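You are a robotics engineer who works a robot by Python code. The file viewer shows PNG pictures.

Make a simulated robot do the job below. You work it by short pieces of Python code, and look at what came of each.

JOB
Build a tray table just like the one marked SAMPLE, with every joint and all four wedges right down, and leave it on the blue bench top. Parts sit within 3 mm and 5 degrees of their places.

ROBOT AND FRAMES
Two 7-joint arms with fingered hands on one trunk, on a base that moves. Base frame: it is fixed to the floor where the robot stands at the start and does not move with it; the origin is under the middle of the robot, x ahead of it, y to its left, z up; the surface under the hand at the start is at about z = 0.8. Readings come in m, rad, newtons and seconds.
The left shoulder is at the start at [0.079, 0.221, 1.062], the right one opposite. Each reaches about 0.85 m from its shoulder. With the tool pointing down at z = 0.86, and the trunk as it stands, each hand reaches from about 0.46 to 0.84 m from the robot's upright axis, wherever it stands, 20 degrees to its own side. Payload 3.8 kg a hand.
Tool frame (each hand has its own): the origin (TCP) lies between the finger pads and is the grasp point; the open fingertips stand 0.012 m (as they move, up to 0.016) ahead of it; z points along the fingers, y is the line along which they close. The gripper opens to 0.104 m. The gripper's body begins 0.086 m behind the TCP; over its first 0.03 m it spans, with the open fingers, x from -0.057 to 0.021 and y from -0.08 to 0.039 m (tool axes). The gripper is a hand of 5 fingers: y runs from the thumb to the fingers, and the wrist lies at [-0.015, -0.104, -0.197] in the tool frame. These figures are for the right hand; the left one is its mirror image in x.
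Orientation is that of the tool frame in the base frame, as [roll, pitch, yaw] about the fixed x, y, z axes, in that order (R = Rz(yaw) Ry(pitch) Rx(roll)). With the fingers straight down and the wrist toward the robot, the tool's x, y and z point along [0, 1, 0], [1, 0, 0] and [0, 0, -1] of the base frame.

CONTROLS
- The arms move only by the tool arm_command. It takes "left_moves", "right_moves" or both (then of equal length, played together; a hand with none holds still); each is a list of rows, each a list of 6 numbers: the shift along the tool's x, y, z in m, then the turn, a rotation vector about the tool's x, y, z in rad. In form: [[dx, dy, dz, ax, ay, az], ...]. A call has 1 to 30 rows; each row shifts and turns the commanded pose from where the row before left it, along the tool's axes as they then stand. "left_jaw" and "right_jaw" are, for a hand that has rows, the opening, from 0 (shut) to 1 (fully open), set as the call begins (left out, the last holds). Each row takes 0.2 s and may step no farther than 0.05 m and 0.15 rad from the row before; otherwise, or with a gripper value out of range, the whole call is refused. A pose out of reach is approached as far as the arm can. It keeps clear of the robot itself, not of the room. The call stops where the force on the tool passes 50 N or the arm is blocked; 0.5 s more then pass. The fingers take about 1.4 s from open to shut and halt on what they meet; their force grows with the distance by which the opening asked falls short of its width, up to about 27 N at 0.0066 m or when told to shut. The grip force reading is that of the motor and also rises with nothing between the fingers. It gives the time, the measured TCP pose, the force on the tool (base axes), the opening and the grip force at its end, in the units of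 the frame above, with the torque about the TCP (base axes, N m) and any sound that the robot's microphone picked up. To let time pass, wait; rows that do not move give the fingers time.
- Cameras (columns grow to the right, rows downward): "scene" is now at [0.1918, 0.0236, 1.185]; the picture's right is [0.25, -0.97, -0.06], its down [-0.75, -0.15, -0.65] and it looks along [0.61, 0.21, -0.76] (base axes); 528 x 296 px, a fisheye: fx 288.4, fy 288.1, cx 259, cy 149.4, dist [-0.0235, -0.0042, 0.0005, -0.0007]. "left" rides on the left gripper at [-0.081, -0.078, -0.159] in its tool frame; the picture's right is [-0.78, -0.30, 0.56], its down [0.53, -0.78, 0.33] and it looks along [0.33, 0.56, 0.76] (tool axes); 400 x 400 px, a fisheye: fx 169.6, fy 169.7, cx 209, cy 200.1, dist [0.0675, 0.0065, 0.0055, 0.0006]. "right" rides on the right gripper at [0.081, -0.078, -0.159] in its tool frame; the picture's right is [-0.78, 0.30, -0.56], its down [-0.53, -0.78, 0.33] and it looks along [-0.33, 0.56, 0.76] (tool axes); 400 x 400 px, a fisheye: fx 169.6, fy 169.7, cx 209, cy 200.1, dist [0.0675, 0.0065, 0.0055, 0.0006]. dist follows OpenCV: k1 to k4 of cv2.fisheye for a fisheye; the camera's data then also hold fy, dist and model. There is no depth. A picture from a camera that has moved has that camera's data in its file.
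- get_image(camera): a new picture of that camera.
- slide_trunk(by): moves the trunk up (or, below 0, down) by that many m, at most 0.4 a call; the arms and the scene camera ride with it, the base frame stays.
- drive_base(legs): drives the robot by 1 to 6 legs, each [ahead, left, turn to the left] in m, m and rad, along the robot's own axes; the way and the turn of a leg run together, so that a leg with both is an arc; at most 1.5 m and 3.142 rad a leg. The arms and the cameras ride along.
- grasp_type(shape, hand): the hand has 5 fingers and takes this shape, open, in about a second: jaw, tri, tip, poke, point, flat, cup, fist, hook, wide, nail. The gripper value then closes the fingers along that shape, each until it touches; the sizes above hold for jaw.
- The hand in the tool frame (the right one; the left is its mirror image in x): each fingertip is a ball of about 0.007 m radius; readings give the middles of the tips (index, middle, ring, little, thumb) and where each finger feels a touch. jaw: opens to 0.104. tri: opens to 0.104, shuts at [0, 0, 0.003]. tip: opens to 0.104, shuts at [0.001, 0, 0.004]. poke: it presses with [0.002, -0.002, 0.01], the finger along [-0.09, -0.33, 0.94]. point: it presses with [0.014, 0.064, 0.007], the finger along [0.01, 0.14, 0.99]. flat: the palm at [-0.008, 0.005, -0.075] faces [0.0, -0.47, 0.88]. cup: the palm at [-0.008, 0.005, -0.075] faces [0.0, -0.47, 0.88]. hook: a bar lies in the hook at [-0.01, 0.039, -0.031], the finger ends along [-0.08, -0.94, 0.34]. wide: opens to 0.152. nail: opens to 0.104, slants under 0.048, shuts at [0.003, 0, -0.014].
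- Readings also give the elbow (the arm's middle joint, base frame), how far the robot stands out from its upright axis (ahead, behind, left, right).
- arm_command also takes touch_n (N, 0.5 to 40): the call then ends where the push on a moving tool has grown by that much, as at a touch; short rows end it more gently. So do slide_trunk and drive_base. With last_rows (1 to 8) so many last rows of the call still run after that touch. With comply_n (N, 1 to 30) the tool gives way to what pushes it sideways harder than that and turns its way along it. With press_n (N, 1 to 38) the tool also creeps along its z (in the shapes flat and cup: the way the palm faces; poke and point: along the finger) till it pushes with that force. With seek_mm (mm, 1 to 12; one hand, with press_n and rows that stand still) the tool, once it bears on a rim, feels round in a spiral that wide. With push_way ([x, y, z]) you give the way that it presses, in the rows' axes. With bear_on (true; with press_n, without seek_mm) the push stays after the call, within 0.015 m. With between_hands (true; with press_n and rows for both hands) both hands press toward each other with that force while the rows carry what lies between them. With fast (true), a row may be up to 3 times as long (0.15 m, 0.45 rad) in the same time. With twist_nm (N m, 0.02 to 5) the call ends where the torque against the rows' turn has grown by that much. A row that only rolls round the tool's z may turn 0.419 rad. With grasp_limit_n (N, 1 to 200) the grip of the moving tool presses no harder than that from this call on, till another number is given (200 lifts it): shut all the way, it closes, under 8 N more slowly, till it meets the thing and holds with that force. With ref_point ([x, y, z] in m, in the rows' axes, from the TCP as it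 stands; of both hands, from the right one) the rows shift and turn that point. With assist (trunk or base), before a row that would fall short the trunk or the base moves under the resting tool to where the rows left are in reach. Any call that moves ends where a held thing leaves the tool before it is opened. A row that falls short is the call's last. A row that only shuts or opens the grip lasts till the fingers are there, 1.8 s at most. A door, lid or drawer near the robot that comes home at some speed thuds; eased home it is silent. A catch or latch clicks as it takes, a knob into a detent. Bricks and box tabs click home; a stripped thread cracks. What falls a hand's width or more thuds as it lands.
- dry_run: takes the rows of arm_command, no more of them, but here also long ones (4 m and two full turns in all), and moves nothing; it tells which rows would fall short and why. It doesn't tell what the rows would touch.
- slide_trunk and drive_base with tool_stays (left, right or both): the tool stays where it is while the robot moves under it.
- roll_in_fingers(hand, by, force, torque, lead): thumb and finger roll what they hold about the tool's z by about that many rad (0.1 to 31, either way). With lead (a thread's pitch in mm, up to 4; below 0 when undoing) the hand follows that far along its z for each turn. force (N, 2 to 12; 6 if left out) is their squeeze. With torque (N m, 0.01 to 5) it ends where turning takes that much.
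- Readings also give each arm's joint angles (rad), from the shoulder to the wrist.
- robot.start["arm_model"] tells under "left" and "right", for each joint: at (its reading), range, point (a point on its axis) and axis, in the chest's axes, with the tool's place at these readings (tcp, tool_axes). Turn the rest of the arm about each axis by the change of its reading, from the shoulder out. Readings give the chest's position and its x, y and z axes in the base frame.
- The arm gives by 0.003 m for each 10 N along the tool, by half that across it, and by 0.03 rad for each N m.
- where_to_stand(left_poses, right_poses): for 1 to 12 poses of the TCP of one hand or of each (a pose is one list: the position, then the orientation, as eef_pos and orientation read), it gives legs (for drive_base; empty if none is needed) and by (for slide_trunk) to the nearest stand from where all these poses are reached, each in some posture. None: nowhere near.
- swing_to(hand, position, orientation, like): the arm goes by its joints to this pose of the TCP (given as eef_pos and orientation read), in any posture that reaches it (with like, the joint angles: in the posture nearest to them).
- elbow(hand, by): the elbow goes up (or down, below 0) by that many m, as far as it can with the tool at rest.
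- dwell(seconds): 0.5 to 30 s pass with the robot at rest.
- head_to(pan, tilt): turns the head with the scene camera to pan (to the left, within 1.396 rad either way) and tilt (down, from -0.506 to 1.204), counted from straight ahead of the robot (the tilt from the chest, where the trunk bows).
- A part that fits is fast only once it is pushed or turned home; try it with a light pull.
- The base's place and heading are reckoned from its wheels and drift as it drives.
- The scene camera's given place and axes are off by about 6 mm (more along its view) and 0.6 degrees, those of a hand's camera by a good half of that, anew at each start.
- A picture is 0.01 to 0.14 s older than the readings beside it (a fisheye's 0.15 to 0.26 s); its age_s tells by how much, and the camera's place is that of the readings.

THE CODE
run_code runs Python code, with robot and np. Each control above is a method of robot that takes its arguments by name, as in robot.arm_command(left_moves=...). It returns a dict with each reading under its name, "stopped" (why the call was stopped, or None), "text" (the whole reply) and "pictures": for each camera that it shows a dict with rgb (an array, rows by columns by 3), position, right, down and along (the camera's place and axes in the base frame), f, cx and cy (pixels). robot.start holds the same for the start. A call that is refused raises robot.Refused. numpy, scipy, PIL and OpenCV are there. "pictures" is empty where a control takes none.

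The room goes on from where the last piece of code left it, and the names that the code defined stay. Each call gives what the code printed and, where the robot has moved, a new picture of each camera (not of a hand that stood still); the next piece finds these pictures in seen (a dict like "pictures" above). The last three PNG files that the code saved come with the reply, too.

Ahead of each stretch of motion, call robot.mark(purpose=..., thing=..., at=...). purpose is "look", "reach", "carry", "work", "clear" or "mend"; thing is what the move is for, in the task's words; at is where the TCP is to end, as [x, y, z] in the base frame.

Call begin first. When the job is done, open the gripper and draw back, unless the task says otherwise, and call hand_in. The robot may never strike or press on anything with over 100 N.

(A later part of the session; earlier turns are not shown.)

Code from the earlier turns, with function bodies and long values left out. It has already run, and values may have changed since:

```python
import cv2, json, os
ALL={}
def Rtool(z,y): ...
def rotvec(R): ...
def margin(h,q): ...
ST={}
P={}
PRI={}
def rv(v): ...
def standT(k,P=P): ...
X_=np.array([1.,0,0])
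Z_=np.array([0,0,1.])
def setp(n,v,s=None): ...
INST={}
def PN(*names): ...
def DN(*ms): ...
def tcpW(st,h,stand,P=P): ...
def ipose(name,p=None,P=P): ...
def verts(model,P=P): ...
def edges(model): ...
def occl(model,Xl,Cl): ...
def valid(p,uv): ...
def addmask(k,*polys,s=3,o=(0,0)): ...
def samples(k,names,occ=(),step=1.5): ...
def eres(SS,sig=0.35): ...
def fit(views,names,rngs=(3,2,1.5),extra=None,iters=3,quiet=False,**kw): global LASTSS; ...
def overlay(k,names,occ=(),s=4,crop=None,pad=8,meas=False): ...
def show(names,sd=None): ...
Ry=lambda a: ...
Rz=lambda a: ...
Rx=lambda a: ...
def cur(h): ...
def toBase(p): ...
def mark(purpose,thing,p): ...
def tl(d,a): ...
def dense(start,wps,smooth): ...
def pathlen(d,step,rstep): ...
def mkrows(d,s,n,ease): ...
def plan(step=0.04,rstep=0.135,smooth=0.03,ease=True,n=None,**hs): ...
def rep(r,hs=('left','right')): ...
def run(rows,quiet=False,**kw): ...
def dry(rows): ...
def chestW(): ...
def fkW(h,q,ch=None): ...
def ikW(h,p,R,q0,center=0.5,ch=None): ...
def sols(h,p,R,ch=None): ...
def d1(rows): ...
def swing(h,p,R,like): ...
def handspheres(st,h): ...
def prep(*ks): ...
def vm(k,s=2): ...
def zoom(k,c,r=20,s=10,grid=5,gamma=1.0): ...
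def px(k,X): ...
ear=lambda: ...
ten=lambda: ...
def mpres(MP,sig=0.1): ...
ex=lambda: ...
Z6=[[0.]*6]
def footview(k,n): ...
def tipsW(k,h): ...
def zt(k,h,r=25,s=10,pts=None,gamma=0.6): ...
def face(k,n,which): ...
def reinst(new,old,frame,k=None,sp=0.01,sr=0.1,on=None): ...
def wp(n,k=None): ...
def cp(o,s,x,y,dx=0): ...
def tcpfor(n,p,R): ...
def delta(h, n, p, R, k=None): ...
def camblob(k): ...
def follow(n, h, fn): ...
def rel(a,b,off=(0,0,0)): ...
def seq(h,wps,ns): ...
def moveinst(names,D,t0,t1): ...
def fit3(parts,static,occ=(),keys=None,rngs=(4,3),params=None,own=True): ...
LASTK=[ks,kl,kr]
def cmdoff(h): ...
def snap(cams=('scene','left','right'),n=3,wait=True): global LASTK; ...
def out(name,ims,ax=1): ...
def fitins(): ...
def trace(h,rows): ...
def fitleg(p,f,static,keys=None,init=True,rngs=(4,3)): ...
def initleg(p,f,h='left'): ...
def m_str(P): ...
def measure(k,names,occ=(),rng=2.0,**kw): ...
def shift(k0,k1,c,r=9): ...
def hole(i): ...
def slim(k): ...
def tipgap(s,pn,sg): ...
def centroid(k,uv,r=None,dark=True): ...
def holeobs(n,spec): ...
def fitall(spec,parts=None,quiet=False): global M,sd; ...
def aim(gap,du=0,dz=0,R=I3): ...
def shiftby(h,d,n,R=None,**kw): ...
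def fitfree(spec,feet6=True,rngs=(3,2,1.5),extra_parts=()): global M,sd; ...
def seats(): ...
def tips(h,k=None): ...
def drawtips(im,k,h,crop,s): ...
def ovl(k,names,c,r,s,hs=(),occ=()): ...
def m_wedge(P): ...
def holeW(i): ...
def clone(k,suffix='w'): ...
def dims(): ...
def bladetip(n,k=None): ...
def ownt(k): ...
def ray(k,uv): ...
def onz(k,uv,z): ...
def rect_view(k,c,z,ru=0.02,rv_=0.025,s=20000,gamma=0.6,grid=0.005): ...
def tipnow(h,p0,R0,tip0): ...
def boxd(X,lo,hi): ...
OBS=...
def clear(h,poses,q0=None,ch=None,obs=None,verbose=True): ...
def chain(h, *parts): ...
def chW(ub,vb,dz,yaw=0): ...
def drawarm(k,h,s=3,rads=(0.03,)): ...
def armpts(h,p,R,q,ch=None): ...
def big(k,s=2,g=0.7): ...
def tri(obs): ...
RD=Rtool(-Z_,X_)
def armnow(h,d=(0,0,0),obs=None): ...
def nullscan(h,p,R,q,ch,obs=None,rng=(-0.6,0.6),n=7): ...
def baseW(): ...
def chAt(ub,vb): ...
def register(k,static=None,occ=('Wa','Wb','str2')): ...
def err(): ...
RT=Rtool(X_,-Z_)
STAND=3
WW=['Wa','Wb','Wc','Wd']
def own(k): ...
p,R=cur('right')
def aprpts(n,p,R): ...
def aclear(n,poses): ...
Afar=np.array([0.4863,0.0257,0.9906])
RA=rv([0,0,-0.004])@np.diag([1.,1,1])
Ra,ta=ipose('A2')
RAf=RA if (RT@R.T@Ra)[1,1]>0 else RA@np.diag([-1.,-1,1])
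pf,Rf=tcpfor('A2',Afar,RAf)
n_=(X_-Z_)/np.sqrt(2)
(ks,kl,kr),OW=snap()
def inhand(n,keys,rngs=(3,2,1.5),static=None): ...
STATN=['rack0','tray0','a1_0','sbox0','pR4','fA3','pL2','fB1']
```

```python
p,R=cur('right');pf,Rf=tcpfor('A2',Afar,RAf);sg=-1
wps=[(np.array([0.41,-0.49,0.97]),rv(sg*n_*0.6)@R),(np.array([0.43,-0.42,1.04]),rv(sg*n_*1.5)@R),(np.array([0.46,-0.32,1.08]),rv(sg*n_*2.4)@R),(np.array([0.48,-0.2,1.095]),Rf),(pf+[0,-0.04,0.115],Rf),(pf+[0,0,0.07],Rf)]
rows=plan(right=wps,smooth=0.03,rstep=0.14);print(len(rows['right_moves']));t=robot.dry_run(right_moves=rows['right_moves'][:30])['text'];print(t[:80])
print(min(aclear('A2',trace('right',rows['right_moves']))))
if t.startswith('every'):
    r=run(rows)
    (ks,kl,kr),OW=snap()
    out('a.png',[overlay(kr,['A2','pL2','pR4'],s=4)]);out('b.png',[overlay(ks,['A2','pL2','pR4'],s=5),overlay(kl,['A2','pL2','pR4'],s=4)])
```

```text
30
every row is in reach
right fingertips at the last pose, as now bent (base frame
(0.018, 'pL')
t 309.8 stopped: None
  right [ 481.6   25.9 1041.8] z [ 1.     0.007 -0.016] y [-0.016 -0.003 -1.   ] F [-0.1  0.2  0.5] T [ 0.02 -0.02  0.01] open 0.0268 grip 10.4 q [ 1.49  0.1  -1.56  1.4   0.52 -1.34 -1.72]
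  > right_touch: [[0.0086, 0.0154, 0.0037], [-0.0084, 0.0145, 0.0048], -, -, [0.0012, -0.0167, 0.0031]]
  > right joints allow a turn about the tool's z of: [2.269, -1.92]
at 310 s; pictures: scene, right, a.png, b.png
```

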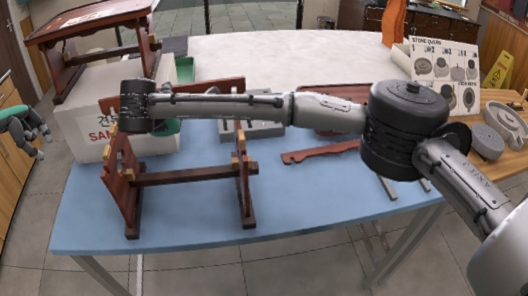

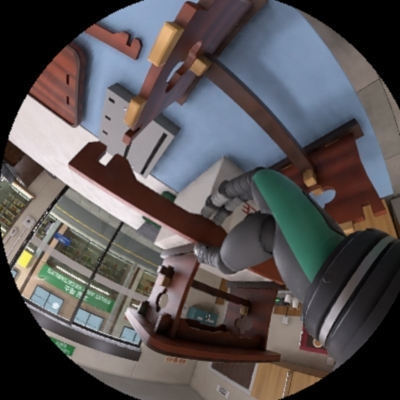

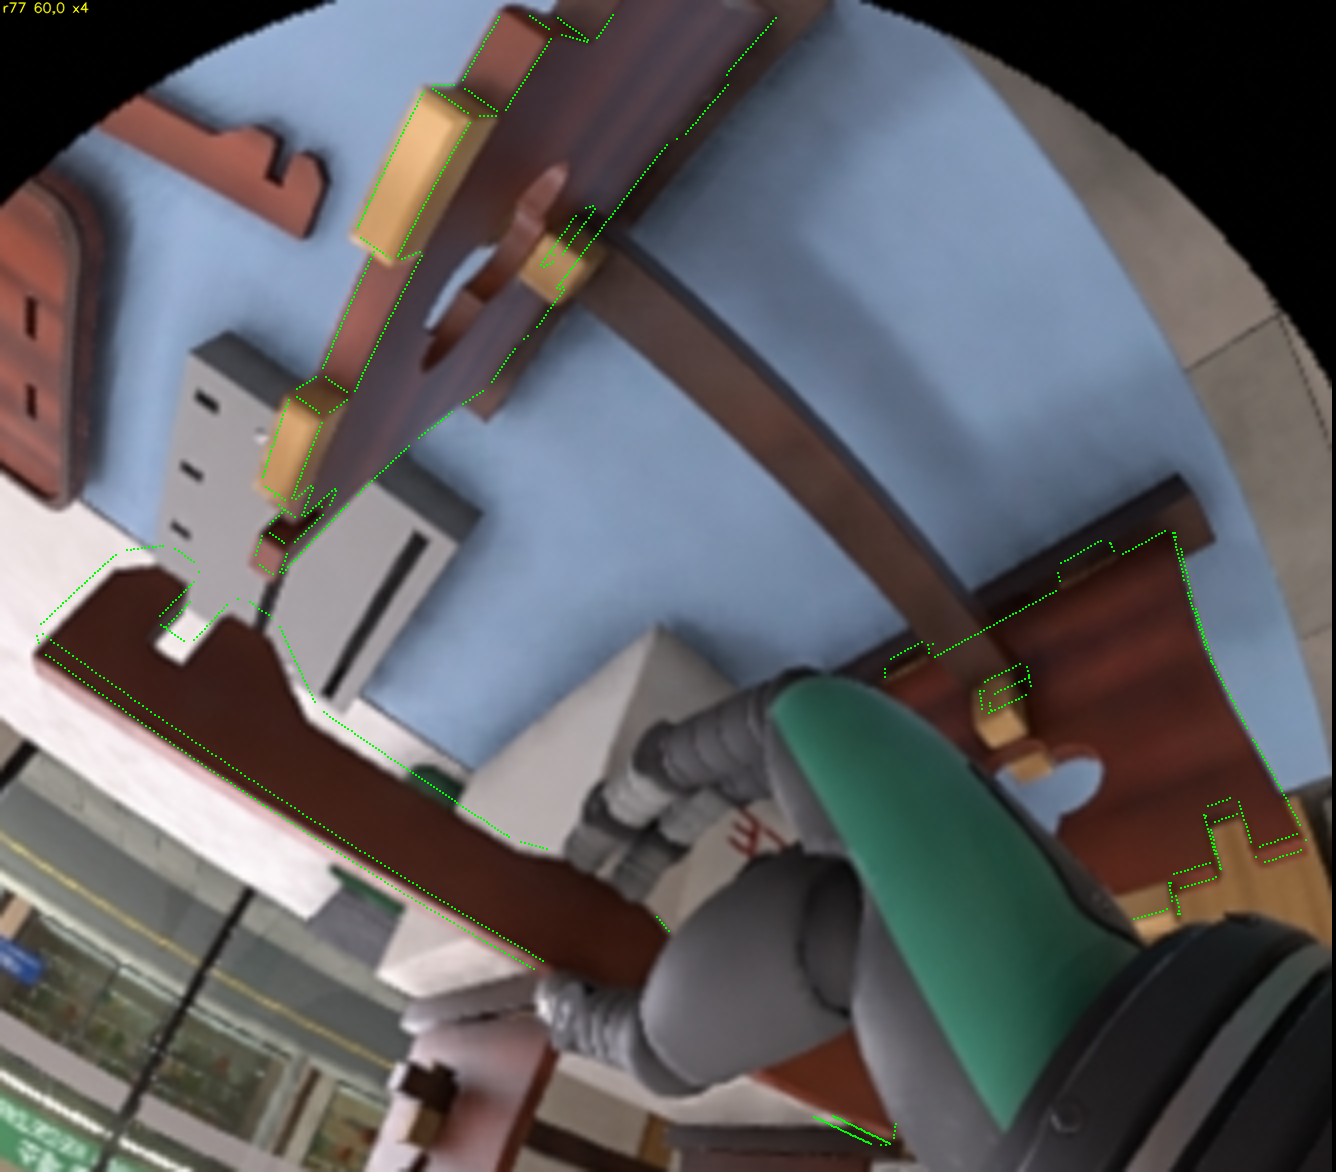

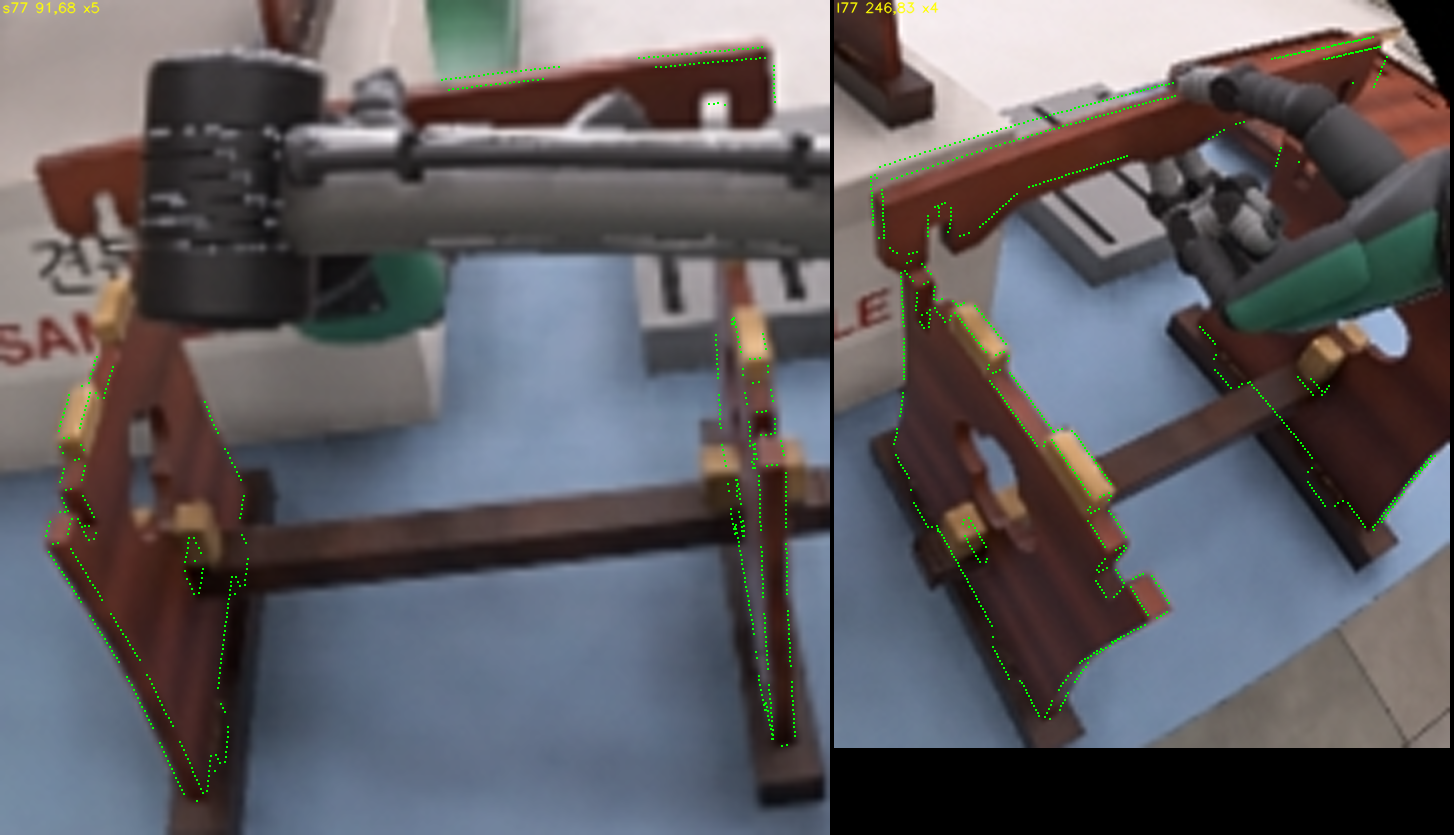

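```python
def worldfit(n,src,static=None,rngs=(5,4,3,2,1.5),init=None,keys=None,occ=()):
    keys=keys or LASTK;static=static or STATN
    if src: reinst(n,src,'W',None,sp=0.01,sr=0.1)
    if init is not None:
        for a,x in zip(PN(n),init): P[a]+=x
    oo=[x for k in keys for x in PN('o_'+k)]
    fit({k:(static,[n]+WW+['str3']+list(occ)) for k in keys},oo,rngs=(3,2,1.5),quiet=True)
    fit({k:([n],static+list(occ)) for k in keys},PN(n),rngs=rngs,quiet=True)
    sd=fit({k:([n]+static,WW+['str3']+list(occ)) for k in keys},PN(n)+oo,rngs=(1.5,))
    print('sd',[round(float(sd[x])*1000,1) for x in PN(n)]);
    for k in keys: print(k,[round(float(P[x])*1000,2) for x in PN('o_'+k)])
def notchpts(n,sgn):
    # apron notch mouths vs panel notches; sgn=+1 far, -1 near
    R,t=ipose(n);o=[]
    for pn in('pL2','pR4'):
        Rp,tp=ipose(pn);c=tp+Rp@[sgn*P['panel.nc']*np.sign(Rp[0,0]),0,0]
        ms=[t+R@[0,s*P['S']/2,-P['apr.H']] for s in(1,-1)];m=min(ms,key=lambda m:abs(m[1]-c[1]));o.append(m-c);print(pn,'mouth - notch top',np.round(1000*(m-c),2),end='; ')
    print('lean (u of top over bottom) mrad',round(1000*R[0,2],1));return o
worldfit('a2w','A2',init=[0,0,0.001,-0.035,0,0]);_=notchpts('a2w',1)
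out('a.png',[overlay(kr,['a2w'],s=4)]);out('b.png',[overlay(ks,['a2w','pL2','pR4'],s=5),overlay(kl,['a2w','pL2','pR4'],s=4)])
```

```text
n 2417 mad px 0.116
sd [0.3, 0.1, 0.2, 1.2, 5.9, 1.3]
s77 [0.2, 0.21, 0.12, -0.56, -0.73, 1.15]
l77 [0.18, 0.41, 1.78, 1.14, 0.03, -1.04]
r77 [-0.37, -0.19, -1.77, 1.0, 0.98, 1.51]
pL2 mouth - notch top [-0.29  0.6  24.25]; pR4 mouth - notch top [ 5.14  1.33 31.62]; lean (u of top over bottom) mrad -0.0
at 310 s; pictures: a.png, b.png
```

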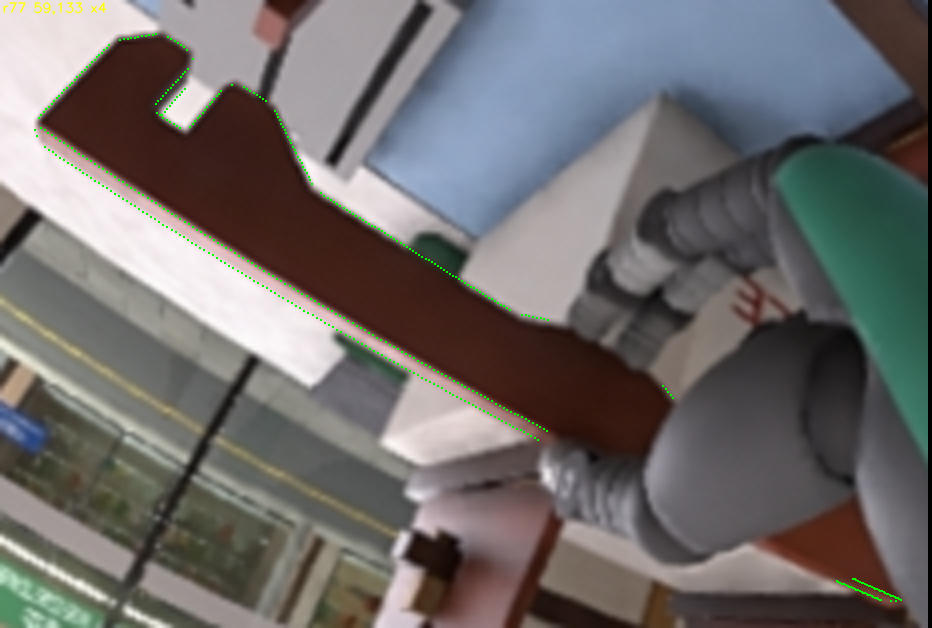

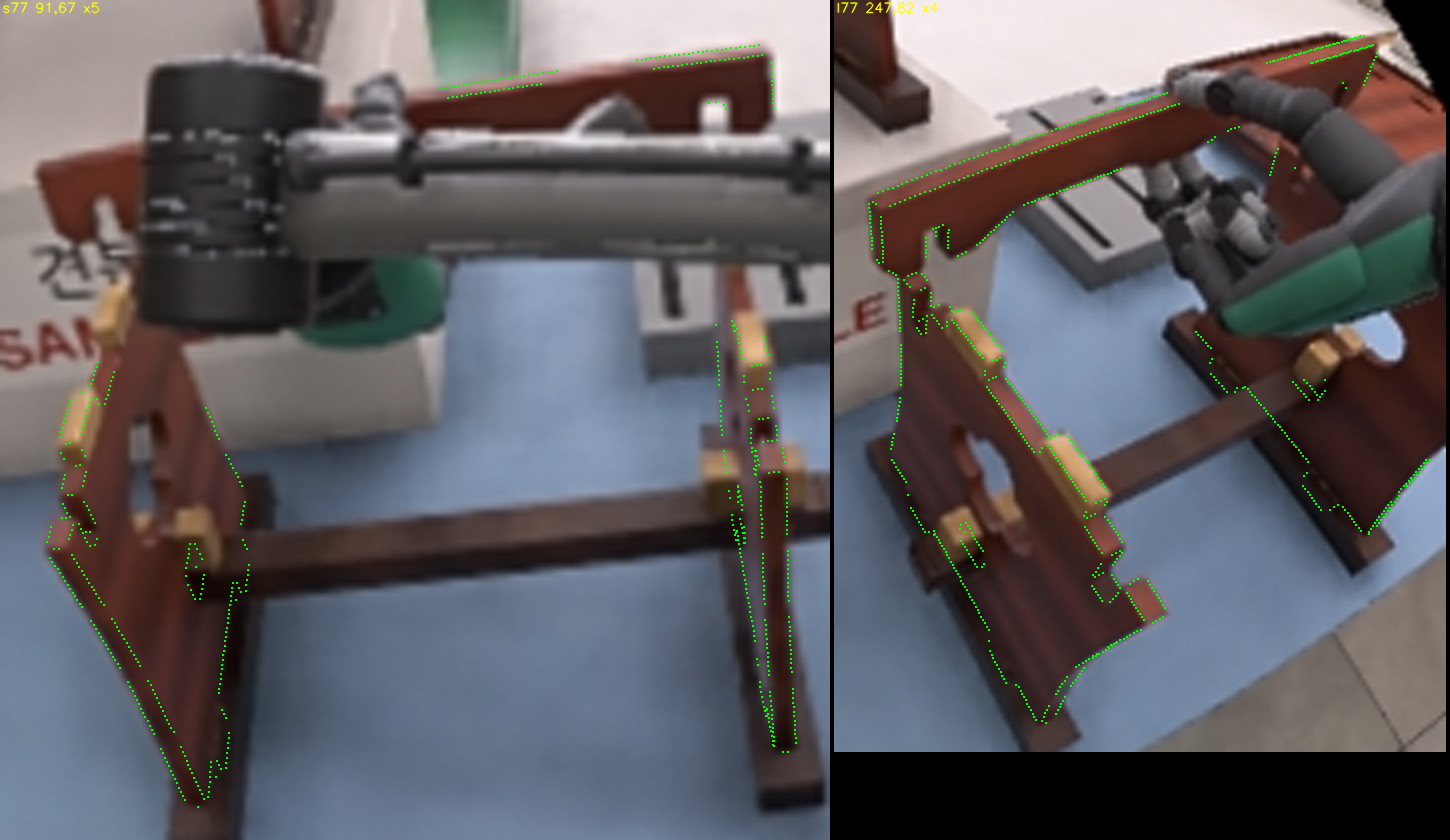

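```python
def aprtarget(n,sgn,dz):
    cs=[]
    for pn in('pL2','pR4'):
        Rp,tp=ipose(pn);cs.append(tp+Rp@[sgn*P['panel.nc']*np.sign(Rp[0,0]),0,0])
    y=cs[0]-cs[1];y[2]=0;y/=np.linalg.norm(y);R,t=ipose(n)
    if R[1,1]<0:y=-y
    return (cs[0]+cs[1])/2+[0,0,dz],np.array([np.cross(y,Z_),y,Z_]).T
pt,Rt=delta('right','a2w',*aprtarget('a2w',1,0.04+0.004));c=cmdoff('right');print(c,pt-cur('right')[0])
r=follow('a2w','right',lambda:run(seq('right',[(pt-c*0.7,Rt)],[3])))
(ks,kl,kr),OW=snap()
worldfit('a2w',None,rngs=(3,2,1.5));_=notchpts('a2w',1)
def notchviews(n,sgn,r=22,s=10):
    cs=[ipose(pn)[1]+[sgn*0.072,0,0] for pn in('pL2','pR4')];ims=[]
    for k in LASTK:
        for c in cs:
            q=px(k,c);h_,w_=ALL[k]['rgb'].shape[:2]
            if valid(ALL[k],q[None])[0]: ims.append(out(None,[ovl(k,[n,'pL2','pR4'],q,r,s),zoom(k,q,r,s,grid=100,gamma=0.6)],0))
    return ims
out('a.png',notchviews('a2w',1))
```

```text
[-0.00104439 -0.00158652  0.0004568 ] [-0.00244126 -0.00148845 -0.02376031]
t 311.1 stopped: None
  right [ 481.2   24.5 1019. ] z [ 1.    -0.005 -0.013] y [-0.013  0.023 -1.   ] F [-0.4 -0.7 -1.2] T [-0.01 -0.02 -0.02] open 0.0264 grip 10.5 q [ 1.45  0.1  -1.58  1.39  0.47 -1.31 -1.67]
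  > right_touch: [[0.0091, 0.014, 0.0039], [-0.0086, 0.014, 0.0043], -, -, [0.0001, -0.0178, 0.0031]]
  > right joints allow a turn about the tool's z of: [2.094, -1.92]
n 2371 mad px 0.117
sd [0.3, 0.1, 0.2, 1.2, 5.6, 1.2]
s78 [0.29, 0.0, 0.23, 0.08, -0.55, 1.08]
l78 [0.16, 0.49, 1.96, 1.41, 0.06, -0.73]
r78 [0.05, 0.09, -0.7, -0.27, 0.78, 0.78]
pL2 mouth - notch top [0.31 0.25 6.6 ]; pR4 mouth - notch top [2.03 0.86 4.3 ]; lean (u of top over bottom) mrad 2.5
at 312 s; pictures: scene, right, a.png
```

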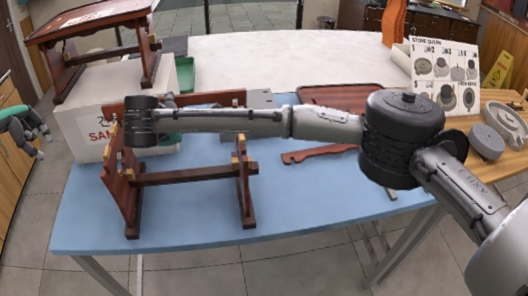

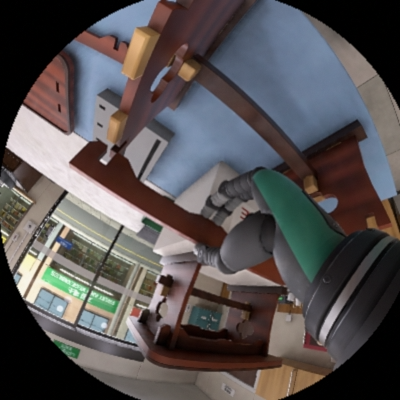

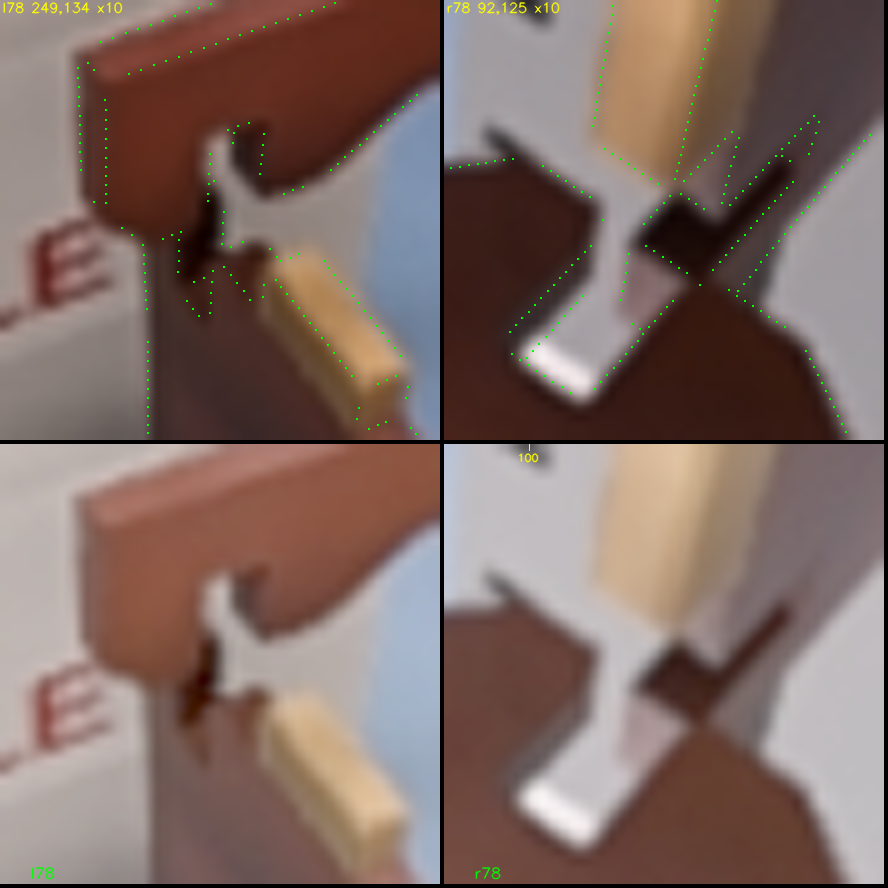

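```python
pt,Rt=delta('right','a2w',*aprtarget('a2w',1,0.04-0.014));c=cmdoff('right');print(c,pt-cur('right')[0])
p,R=cur('right')
r=follow('a2w','right',lambda:run(seq('right',[(np.r_[(pt-c*0.7)[:2],p[2]-0.004],Rt),(pt-c*0.7,Rt)],[1,3]),touch_n=4))
(ks,kl,kr),OW=snap()
worldfit('a2w',None,rngs=(3,2,1.5));_=notchpts('a2w',1)
out('a.png',notchviews('a2w',1))
```

```text
[-1.17241547e-03 -3.66289896e-05  2.10188497e-04] [-0.00124062 -0.00030875 -0.01925637]
t 312.9 stopped: None
  right [ 480.1   24.  1000.5] z [ 1.    -0.018 -0.015] y [-0.015  0.013 -1.   ] F [-0.2  0.2 -0.8] T [ 0.01  0.02 -0.01] open 0.0258 grip 10.2 q [ 1.42  0.08 -1.6   1.35  0.45 -1.3  -1.65]
  > right_touch: [[0.0088, 0.0136, 0.0043], [-0.0089, 0.0138, 0.0042], -, -, [0.0, -0.0182, 0.0025]]
  > right joints allow a turn about the tool's z of: [2.094, -1.396]
n 2283 mad px 0.096
sd [0.3, 0.1, 0.2, 1.2, 6.0, 1.3]
s79 [0.06, -0.28, -0.43, 0.51, -1.31, 1.46]
l79 [0.21, 0.69, 1.58, 0.87, 0.02, -0.97]
r79 [-0.77, -0.7, -0.87, 2.47, 2.18, 0.73]
pL2 mouth - notch top [  1.56  -0.12 -11.5 ]; pR4 mouth - notch top [ -0.03   0.53 -15.98]; lean (u of top over bottom) mrad -9.3
at 313 s; pictures: scene, right, a.png
```

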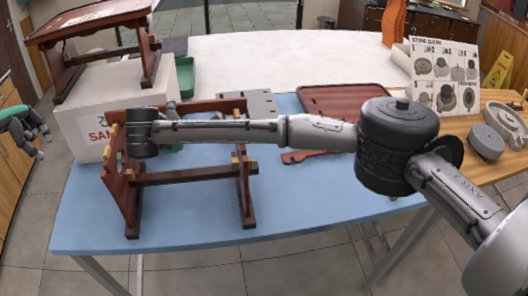

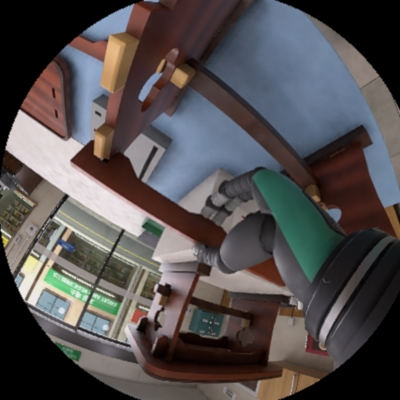

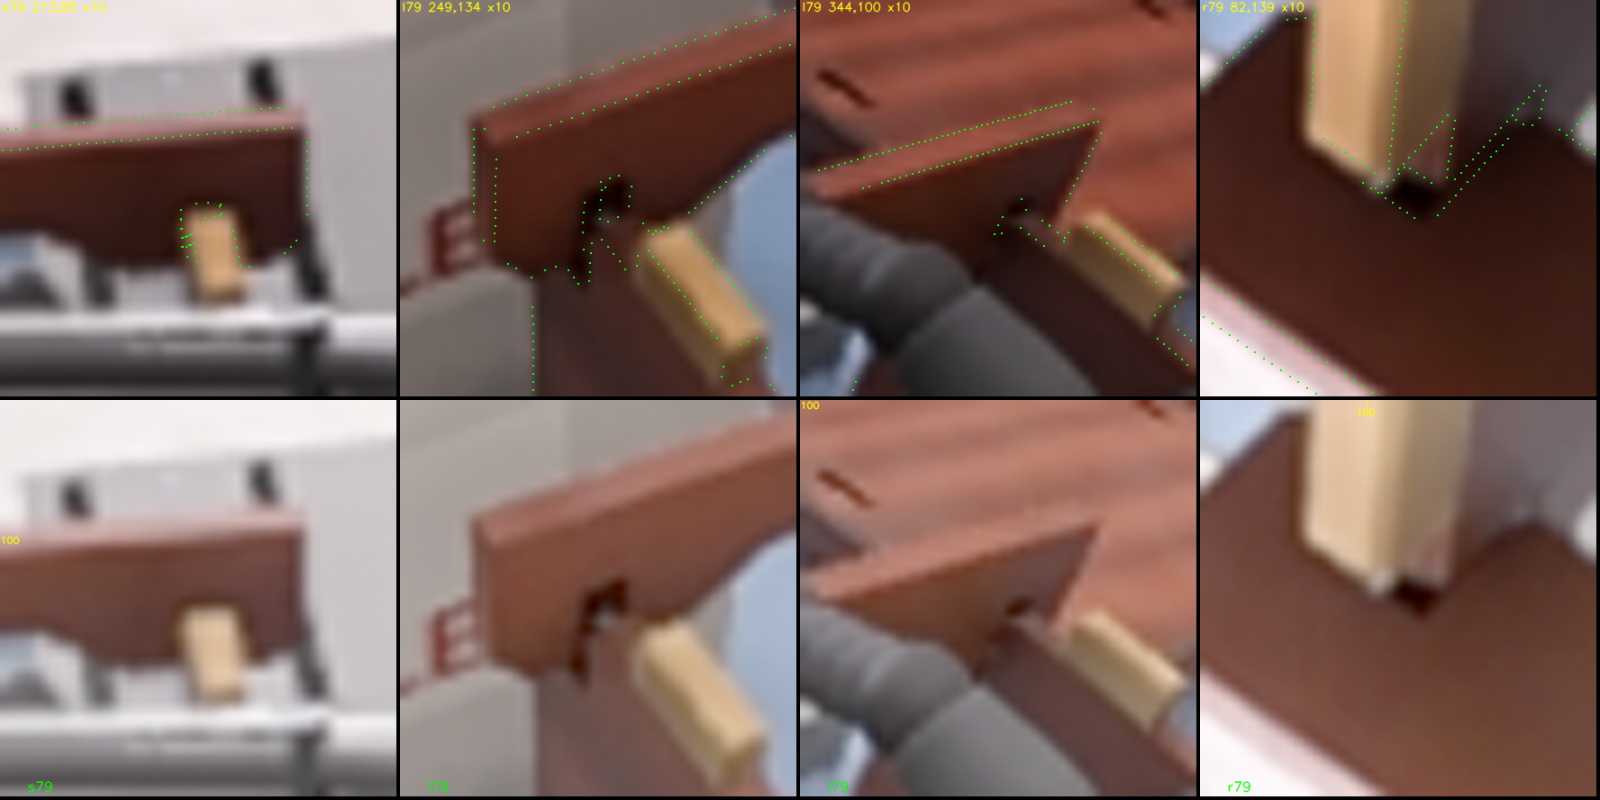

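```python
mark('work','first apron',[0.48,0.024,0.973])
pt,Rt=delta('right','a2w',*aprtarget('a2w',1,-0.003));c=cmdoff('right');p,R=cur('right');print(c,pt-p)
Rt=rv(0.7*rotvec(Rt@R.T))@R
r=follow('a2w','right',lambda:run(seq('right',[(np.r_[(pt-c*0.7)[:2],p[2]-0.001],Rt),(pt-c*0.7,Rt)],[1,7]),touch_n=5))
(ks,kl,kr),OW=snap();print(standT(STAND)[0]@np.array(ST['right_mean force']))
worldfit('a2w',None,rngs=(4,3,2,1.5));_=notchpts('a2w',1)
out('a.png',notchviews('a2w',1))
```

```text
[-0.00074316  0.00024037 -0.00042494] [-0.00053286  0.0001518  -0.02896719]
t 315.4 stopped: None
  right [479.5  23.5 973.7] z [ 1.    -0.009 -0.011] y [-0.011  0.004 -1.   ] F [-0.4 -0.4  3.5] T [ 0.01 -0.04  0.  ] open 0.0253 grip 10.3 q [ 1.4   0.07 -1.65  1.32  0.42 -1.25 -1.62]
  > right_touch: [[0.0096, 0.0141, 0.0033], [-0.0088, 0.0138, 0.0043], -, -, [-0.0003, -0.0179, 0.0035]]
  > right joints allow a turn about the tool's z of: [2.094, -1.222]
[ 0.08661628 -0.20148851  3.69      ]
n 2247 mad px 0.108
sd [0.3, 0.2, 0.2, 1.4, 6.1, 1.8]
s80 [0.77, -0.21, -0.95, 0.23, -1.07, 1.56]
l80 [-0.18, -0.65, 1.41, 2.64, -0.98, -0.28]
r80 [0.52, 0.66, -1.25, 1.28, 0.65, 2.06]
pL2 mouth - notch top [  0.32  -0.17 -39.17]; pR4 mouth - notch top [  0.4    0.43 -39.42]; lean (u of top over bottom) mrad -26.2
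at 316 s; pictures: scene, right, a.png
```

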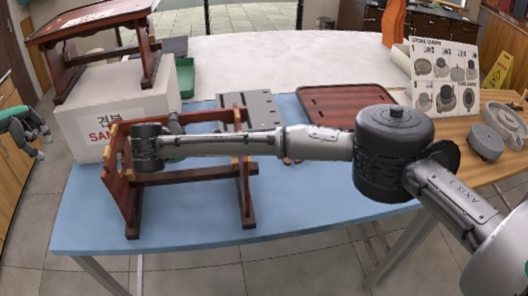

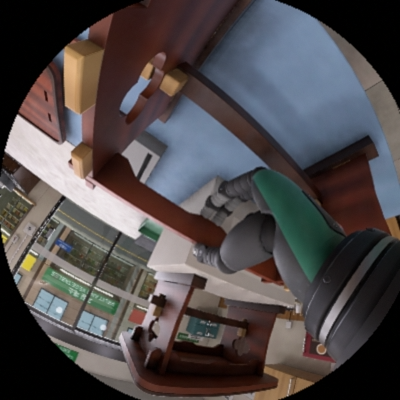

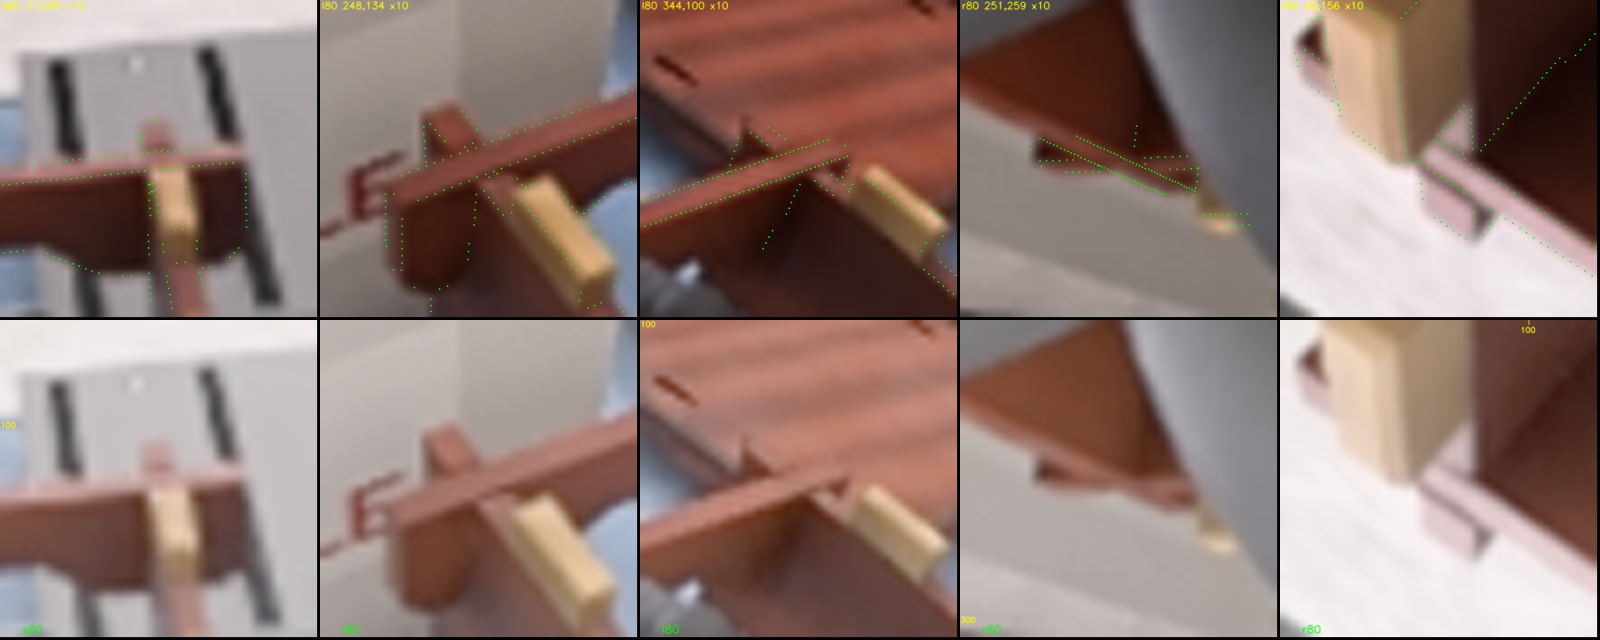

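```python
def plane_view(k,o,ex,ey,rx,ry,s=6000,grid=0.01,gamma=0.6):
    xs=np.arange(rx[0],rx[1],1/s);ys=np.arange(ry[1],ry[0],-1/s);Xg,Yg=np.meshgrid(xs,ys)
    q=px(k,o+Xg.reshape(-1,1)*ex+Yg.reshape(-1,1)*ey).reshape(*Xg.shape,2).astype(np.float32)
    im=cv2.remap(ALL[k]['rgb'],q[...,0],q[...,1],cv2.INTER_CUBIC);im=(255*(im/255.)**gamma).astype(np.uint8)
    for y in np.arange(np.ceil(ry[0]/grid)*grid,ry[1],grid):
        Y=int((ys[0]-y)*s);cv2.putText(im,'%.0f'%(y*1000),(0,Y+4),0,0.4,(255,255,0),1,cv2.LINE_AA)
        for x in np.arange(np.ceil(rx[0]/grid)*grid,rx[1],grid):
            X=int((x-xs[0])*s);cv2.circle(im,(X,Y),1,(0,255,255),-1);cv2.putText(im,'%.0f'%(x*1000),(X-10,12),0,0.35,(255,255,0),1,cv2.LINE_AA)
    cv2.putText(im,k,(30,im.shape[0]-6),0,0.5,(0,255,0),1,cv2.LINE_AA)
    return im
ims=[]
Rh,th_=tcpW(ALL['l77']['st'],'right',3);ims.append(plane_view('l77',th_+Rh@[-0.009,0,0],Rh[:,1],-Rh[:,2],(-0.08,0.08),(-0.02,0.12),s=5000))
Rh,th_=tcpW(ALL['r57']['st'],'left',1);ims.append(plane_view('s60',*(lambda R,t:(t,R[:,1],-R[:,2]))(*tcpW(ALL['s60']['st'],'right',1)),(-0.08,0.08),(-0.02,0.12),s=5000))
out('a.png',ims);wp('a1_0');print(ipose('a1_0')[0]);wp('tray0')
out('b.png',[rect_view('r75',[0.52,-0.384],0.82,0.06,0.09,s=6000,grid=0.01)])
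```

```text
a1_0 [ 515.6 -384.2  815.8] rot mrad [ -70.6 1564.   -31.5]
[[ 0.00694572 -0.02472479  0.99967017]
 [-0.0649477   0.99757234  0.02512416]
 [-0.9978645  -0.06510078  0.00532304]]
tray0 [ 679.7 -519.1  820.1] rot mrad [-3.  10.4 -0.5]
at 316 s; pictures: a.png, b.png
```

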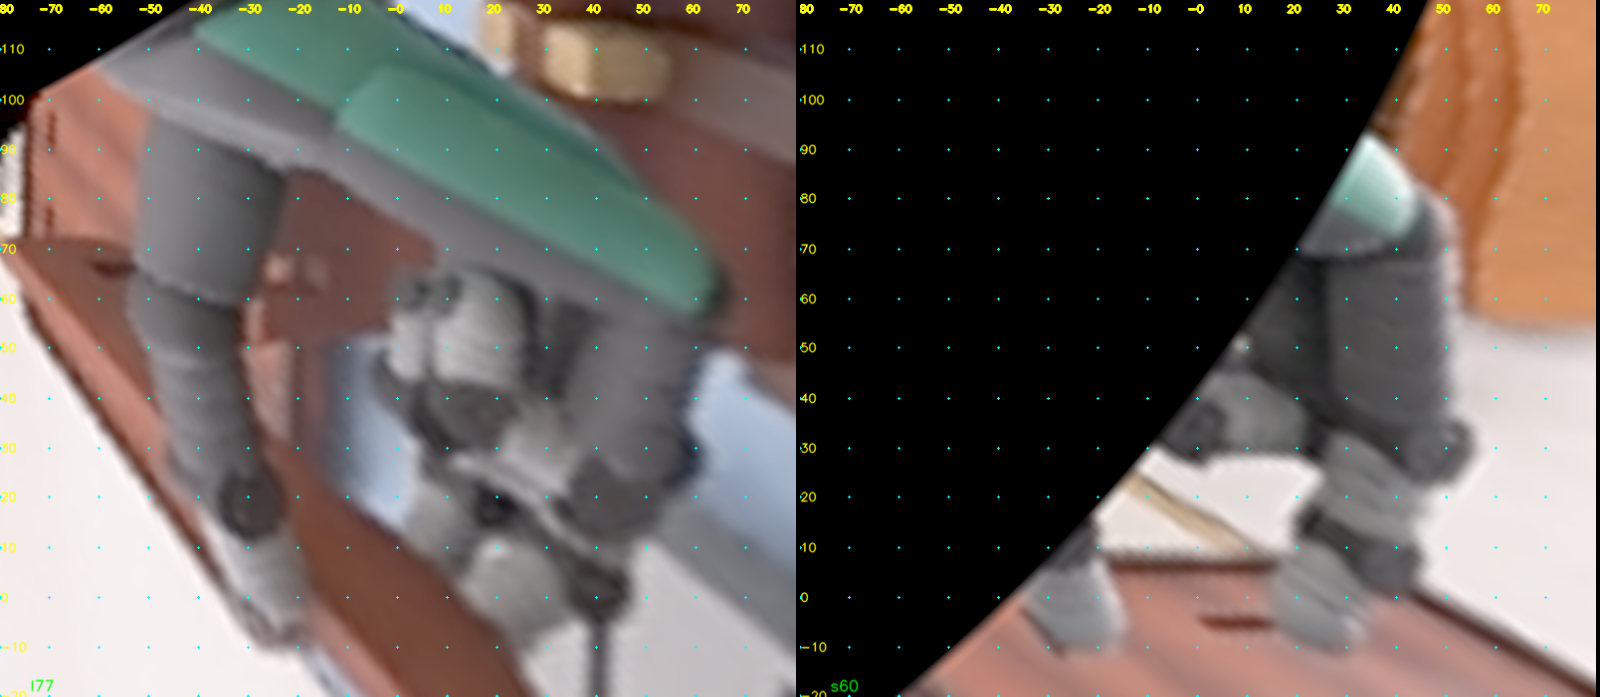

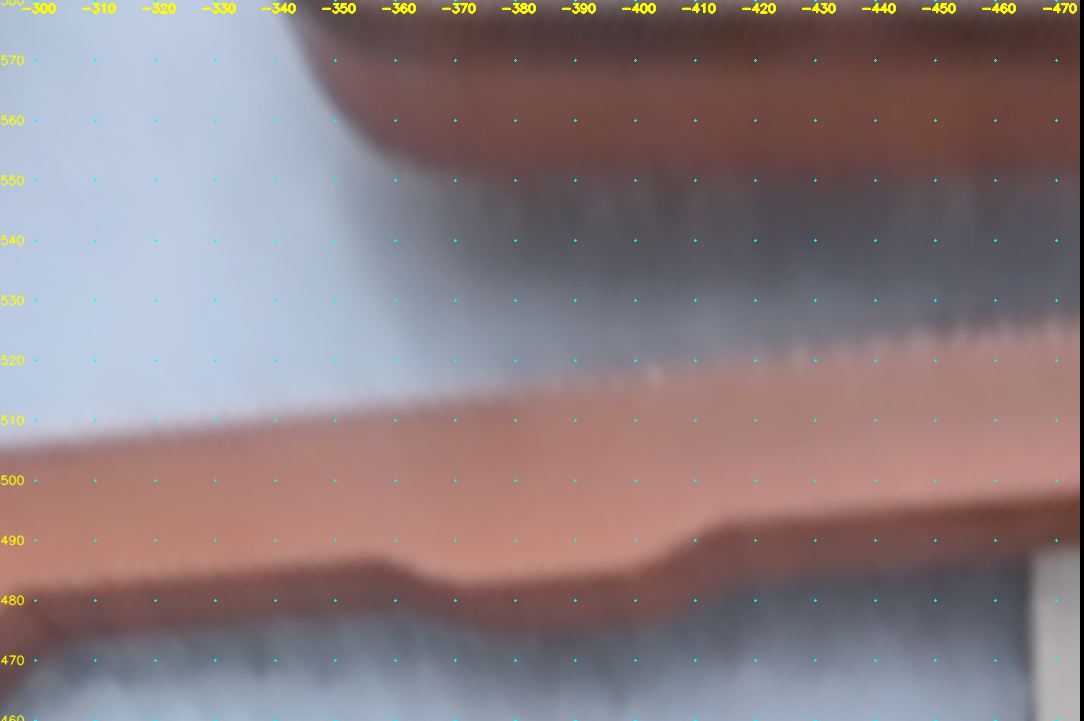

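```python
p,R=cur('right');Ra,ta=ipose('a1_0')
Rg=Rtool(Ra[:,0]+0.025*Ra[:,2],Ra[:,2]);pg=ta-0.0158*Ra[:,2]-0.0035*Rg[:,2]-0.0012*Ra[:,2]
print(pg)
wps=[(p+[-0.04,0,0.003],R),(np.array([0.435,0.015,1.085]),R),(np.array([0.44,-0.16,1.085]),R),(np.array([0.45,-0.27,1.05]),rv(-n_*2.3)@RD),(np.array([0.47,-0.33,0.98]),rv(-n_*1.2)@RD),(pg+[-0.003,0,0.05],Rg)]
rows=plan(right=wps,smooth=0.025,rstep=0.145);tr=trace('right',rows['right_moves']);print(len(tr))
t=robot.dry_run(right_moves=rows['right_moves'][:30])['text'];print(t[:80])
OBS['aF']=([0.48,-0.134,0.95],[0.492,0.186,0.992])
res=clear('right',tr,verbose=False)
for (b,e,q),t_ in list(zip(res,tr)): print(np.round(t_[0],3),np.round(q,2),'m%.2f e%.3f'%(margin('right',q).min(),e),'%.3f %s %s'%b)
```

```text
[ 0.49848468 -0.38439635  0.81919799]
30
every row is in reach
right fingertips at the last pose, as now bent (base frame
[0.456 0.024 0.976] [ 1.35  0.1  -1.61  1.42  0.37 -1.33 -1.61] m0.50 e0.000 0.049 cam pR
[0.438 0.021 1.007] [ 1.42  0.14 -1.61  1.53  0.43 -1.4  -1.59] m0.54 e0.000 0.074 knuck pL
[0.437 0.018 1.047] [ 1.54  0.16 -1.63  1.58  0.55 -1.43 -1.58] m0.56 e0.000 0.080 knuck pL
[0.435 0.005 1.082] [ 1.67  0.2  -1.67  1.64  0.67 -1.42 -1.56] m0.59 e0.000 0.104 knuck pL
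[ 0.436 -0.034  1.085] [ 1.71  0.33 -1.7   1.75  0.69 -1.39 -1.56] m0.62 e0.000 0.090 knuck pR
[ 0.438 -0.073  1.085] [ 1.71  0.46 -1.7   1.84  0.68 -1.36 -1.59] m0.64 e0.000 0.059 knuck pR
[ 0.439 -0.113  1.085] [ 1.69  0.59 -1.68  1.92  0.66 -1.33 -1.63] m0.59 e0.000 0.038 knuck pR
[ 0.44  -0.152  1.084] [ 1.65  0.71 -1.64  1.98  0.64 -1.3  -1.68] m0.54 e0.000 0.035 knuck pR
[ 0.442 -0.179  1.079] [ 1.6   0.77 -1.6   1.99  0.62 -1.3  -1.6 ] m0.53 e0.000 0.038 knuck pR
[ 0.443 -0.198  1.073] [ 1.56  0.8  -1.57  1.98  0.61 -1.3  -1.49] m0.53 e0.000 0.040 knuck pR
[ 0.445 -0.217  1.067] [ 1.53  0.82 -1.54  1.97  0.6  -1.3  -1.38] m0.54 e0.000 0.046 knuck pR
[ 0.447 -0.236  1.061] [ 1.51  0.85 -1.51  1.96  0.6  -1.29 -1.27] m0.56 e0.000 0.054 knuck pR
[ 0.449 -0.255  1.055] [ 1.48  0.87 -1.49  1.94  0.6  -1.28 -1.17] m0.57 e0.000 0.064 knuck pR
[ 0.451 -0.271  1.048] [ 1.47  0.88 -1.47  1.91  0.61 -1.27 -1.06] m0.60 e0.000 0.073 knuck pR
[ 0.453 -0.279  1.039] [ 1.45  0.88 -1.45  1.88  0.62 -1.26 -0.95] m0.63 e0.000 0.077 knuck pR
[ 0.456 -0.287  1.03 ] [ 1.44  0.87 -1.44  1.84  0.63 -1.26 -0.83] m0.67 e0.000 0.082 knuck pR
[ 0.458 -0.295  1.021] [ 1.43  0.87 -1.43  1.8   0.65 -1.25 -0.72] m0.71 e0.000 0.088 knuck aF
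[ 0.461 -0.303  1.012] [ 1.42  0.86 -1.41  1.76  0.67 -1.23 -0.62] m0.75 e0.000 0.091 knuck aF
[ 0.464 -0.311  1.003] [ 1.4   0.86 -1.4   1.72  0.69 -1.21 -0.51] m0.79 e0.000 0.097 knuck aF
[ 0.466 -0.318  0.994] [ 1.39  0.86 -1.39  1.68  0.72 -1.19 -0.41] m0.81 e0.000 0.105 knuck aF
[ 0.469 -0.326  0.984] [ 1.38  0.86 -1.37  1.64  0.74 -1.17 -0.32] m0.84 e0.000 0.116 knuck aF
[ 0.472 -0.333  0.973] [ 1.36  0.87 -1.35  1.6   0.76 -1.14 -0.22] m0.87 e0.000 0.116 cam pR
[ 0.475 -0.34   0.959] [ 1.33  0.87 -1.33  1.55  0.78 -1.11 -0.12] m0.90 e0.000 0.114 cam pR
[ 0.478 -0.347  0.945] [ 1.3   0.87 -1.31  1.5   0.79 -1.07 -0.03] m0.94 e0.000 0.115 cam pR
[ 0.481 -0.354  0.931] [ 1.26  0.86 -1.28  1.46  0.81 -1.03  0.07] m0.98 e0.000 0.117 cam pR
[ 0.484 -0.361  0.917] [ 1.23  0.86 -1.26  1.41  0.83 -0.99  0.15] m1.02 e0.000 0.122 cam pR
[ 0.488 -0.368  0.903] [ 1.19  0.86 -1.23  1.36  0.85 -0.95  0.24] m1.06 e0.000 0.129 cam pR
[ 0.491 -0.374  0.889] [ 1.16  0.85 -1.2   1.3   0.87 -0.9   0.32] m1.11 e0.000 0.118 knuck tray
[ 0.494 -0.381  0.875] [ 1.12  0.85 -1.17  1.25  0.9  -0.86  0.4 ] m1.15 e0.000 0.103 knuck tray
[ 0.495 -0.384  0.869] [ 1.11  0.84 -1.16  1.22  0.91 -0.84  0.43] m1.17 e0.000 0.096 knuck tray
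at 316 s; pictures: scene
```

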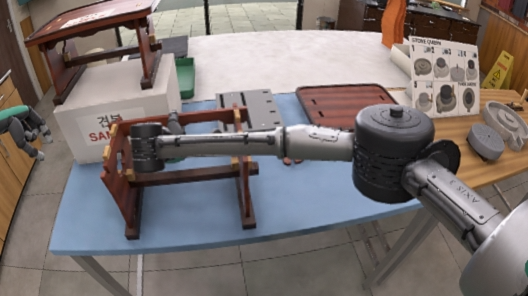

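```python
mark('clear','first apron',p+[-0.04,0,0])
r=run({'right_moves':Z6},right_jaw=0.42,quiet=True)
r=run(seq('right',[(p+[-0.035,0,0.001],R)],[2]),quiet=True)
mark('reach','second apron',pg)
wps=[(np.array([0.435,0.02,1.095]),R),(np.array([0.44,-0.16,1.095]),R),(np.array([0.45,-0.27,1.055]),rv(-n_*2.3)@RD),(np.array([0.47,-0.33,0.98]),rv(-n_*1.2)@RD),(pg+[-0.001,0,0.05],Rg)]
rows=plan(right=wps,smooth=0.025,rstep=0.145);print(len(rows['right_moves']))
r=run(rows,right_jaw=0.385)
(ks,kl,kr),OW=snap()
STATN=['rack0','tray0','sbox0','pR4','fA3','pL2','fB1']
worldfit('a1_0',None,rngs=(2,1.5),keys=[ks,kr]);wp('a1_0');print(ST['right_fingertips'])
worldfit('a2w',None,rngs=(3,2,1.5),keys=[ks,kl]);_=notchpts('a2w',1)
out('a.png',[ovl(kr,['a1_0','tray0'],px(kr,pg),(100,70),6,['right'])])
```

```text
30
t 325.6 stopped: None
  right [ 497.2 -383.8  869.5] z [ 0.035 -0.063 -0.997] y [0.999 0.027 0.034] F [-0.3 -0.5  0.5] T [-0.03 -0.01  0.  ] open 0.0389 grip 0.1 q [ 0.92  0.76 -0.81  1.23  0.77 -0.94  0.31]
  > right joints allow a turn about the tool's z of: [1.571, -0.873]
n 1670 mad px 0.089
sd [0.2, 0.2, 0.3, 2.1, 8.0, 1.3]
s81 [0.71, 0.01, -0.99, 0.05, -1.31, 1.26]
r81 [0.07, 0.19, -0.6, 4.03, -5.36, 0.81]
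a1_0 [ 515.6 -384.4  815.2] rot mrad [ -68.1 1581.2  -32.5]
[[0.0086, 0.027, 0.0035], [-0.0097, 0.0276, 0.003], [-0.0253, -0.0067, -0.0561], [-0.036, -0.0091, -0.0619], [0.0006, -0.0286, 0.003]]
n 1741 mad px 0.098
sd [0.4, 0.2, 0.4, 2.8, 8.3, 2.8]
s81 [0.75, 0.05, -1.0, 0.05, -1.28, 1.2]
l81 [-0.36, -0.8, 1.54, 3.01, -1.44, -0.25]
pL2 mouth - notch top [  0.36  -0.26 -39.46]; pR4 mouth - notch top [ -0.38   0.34 -38.73]; lean (u of top over bottom) mrad -27.1
at 326 s; pictures: scene, right, a.png
```

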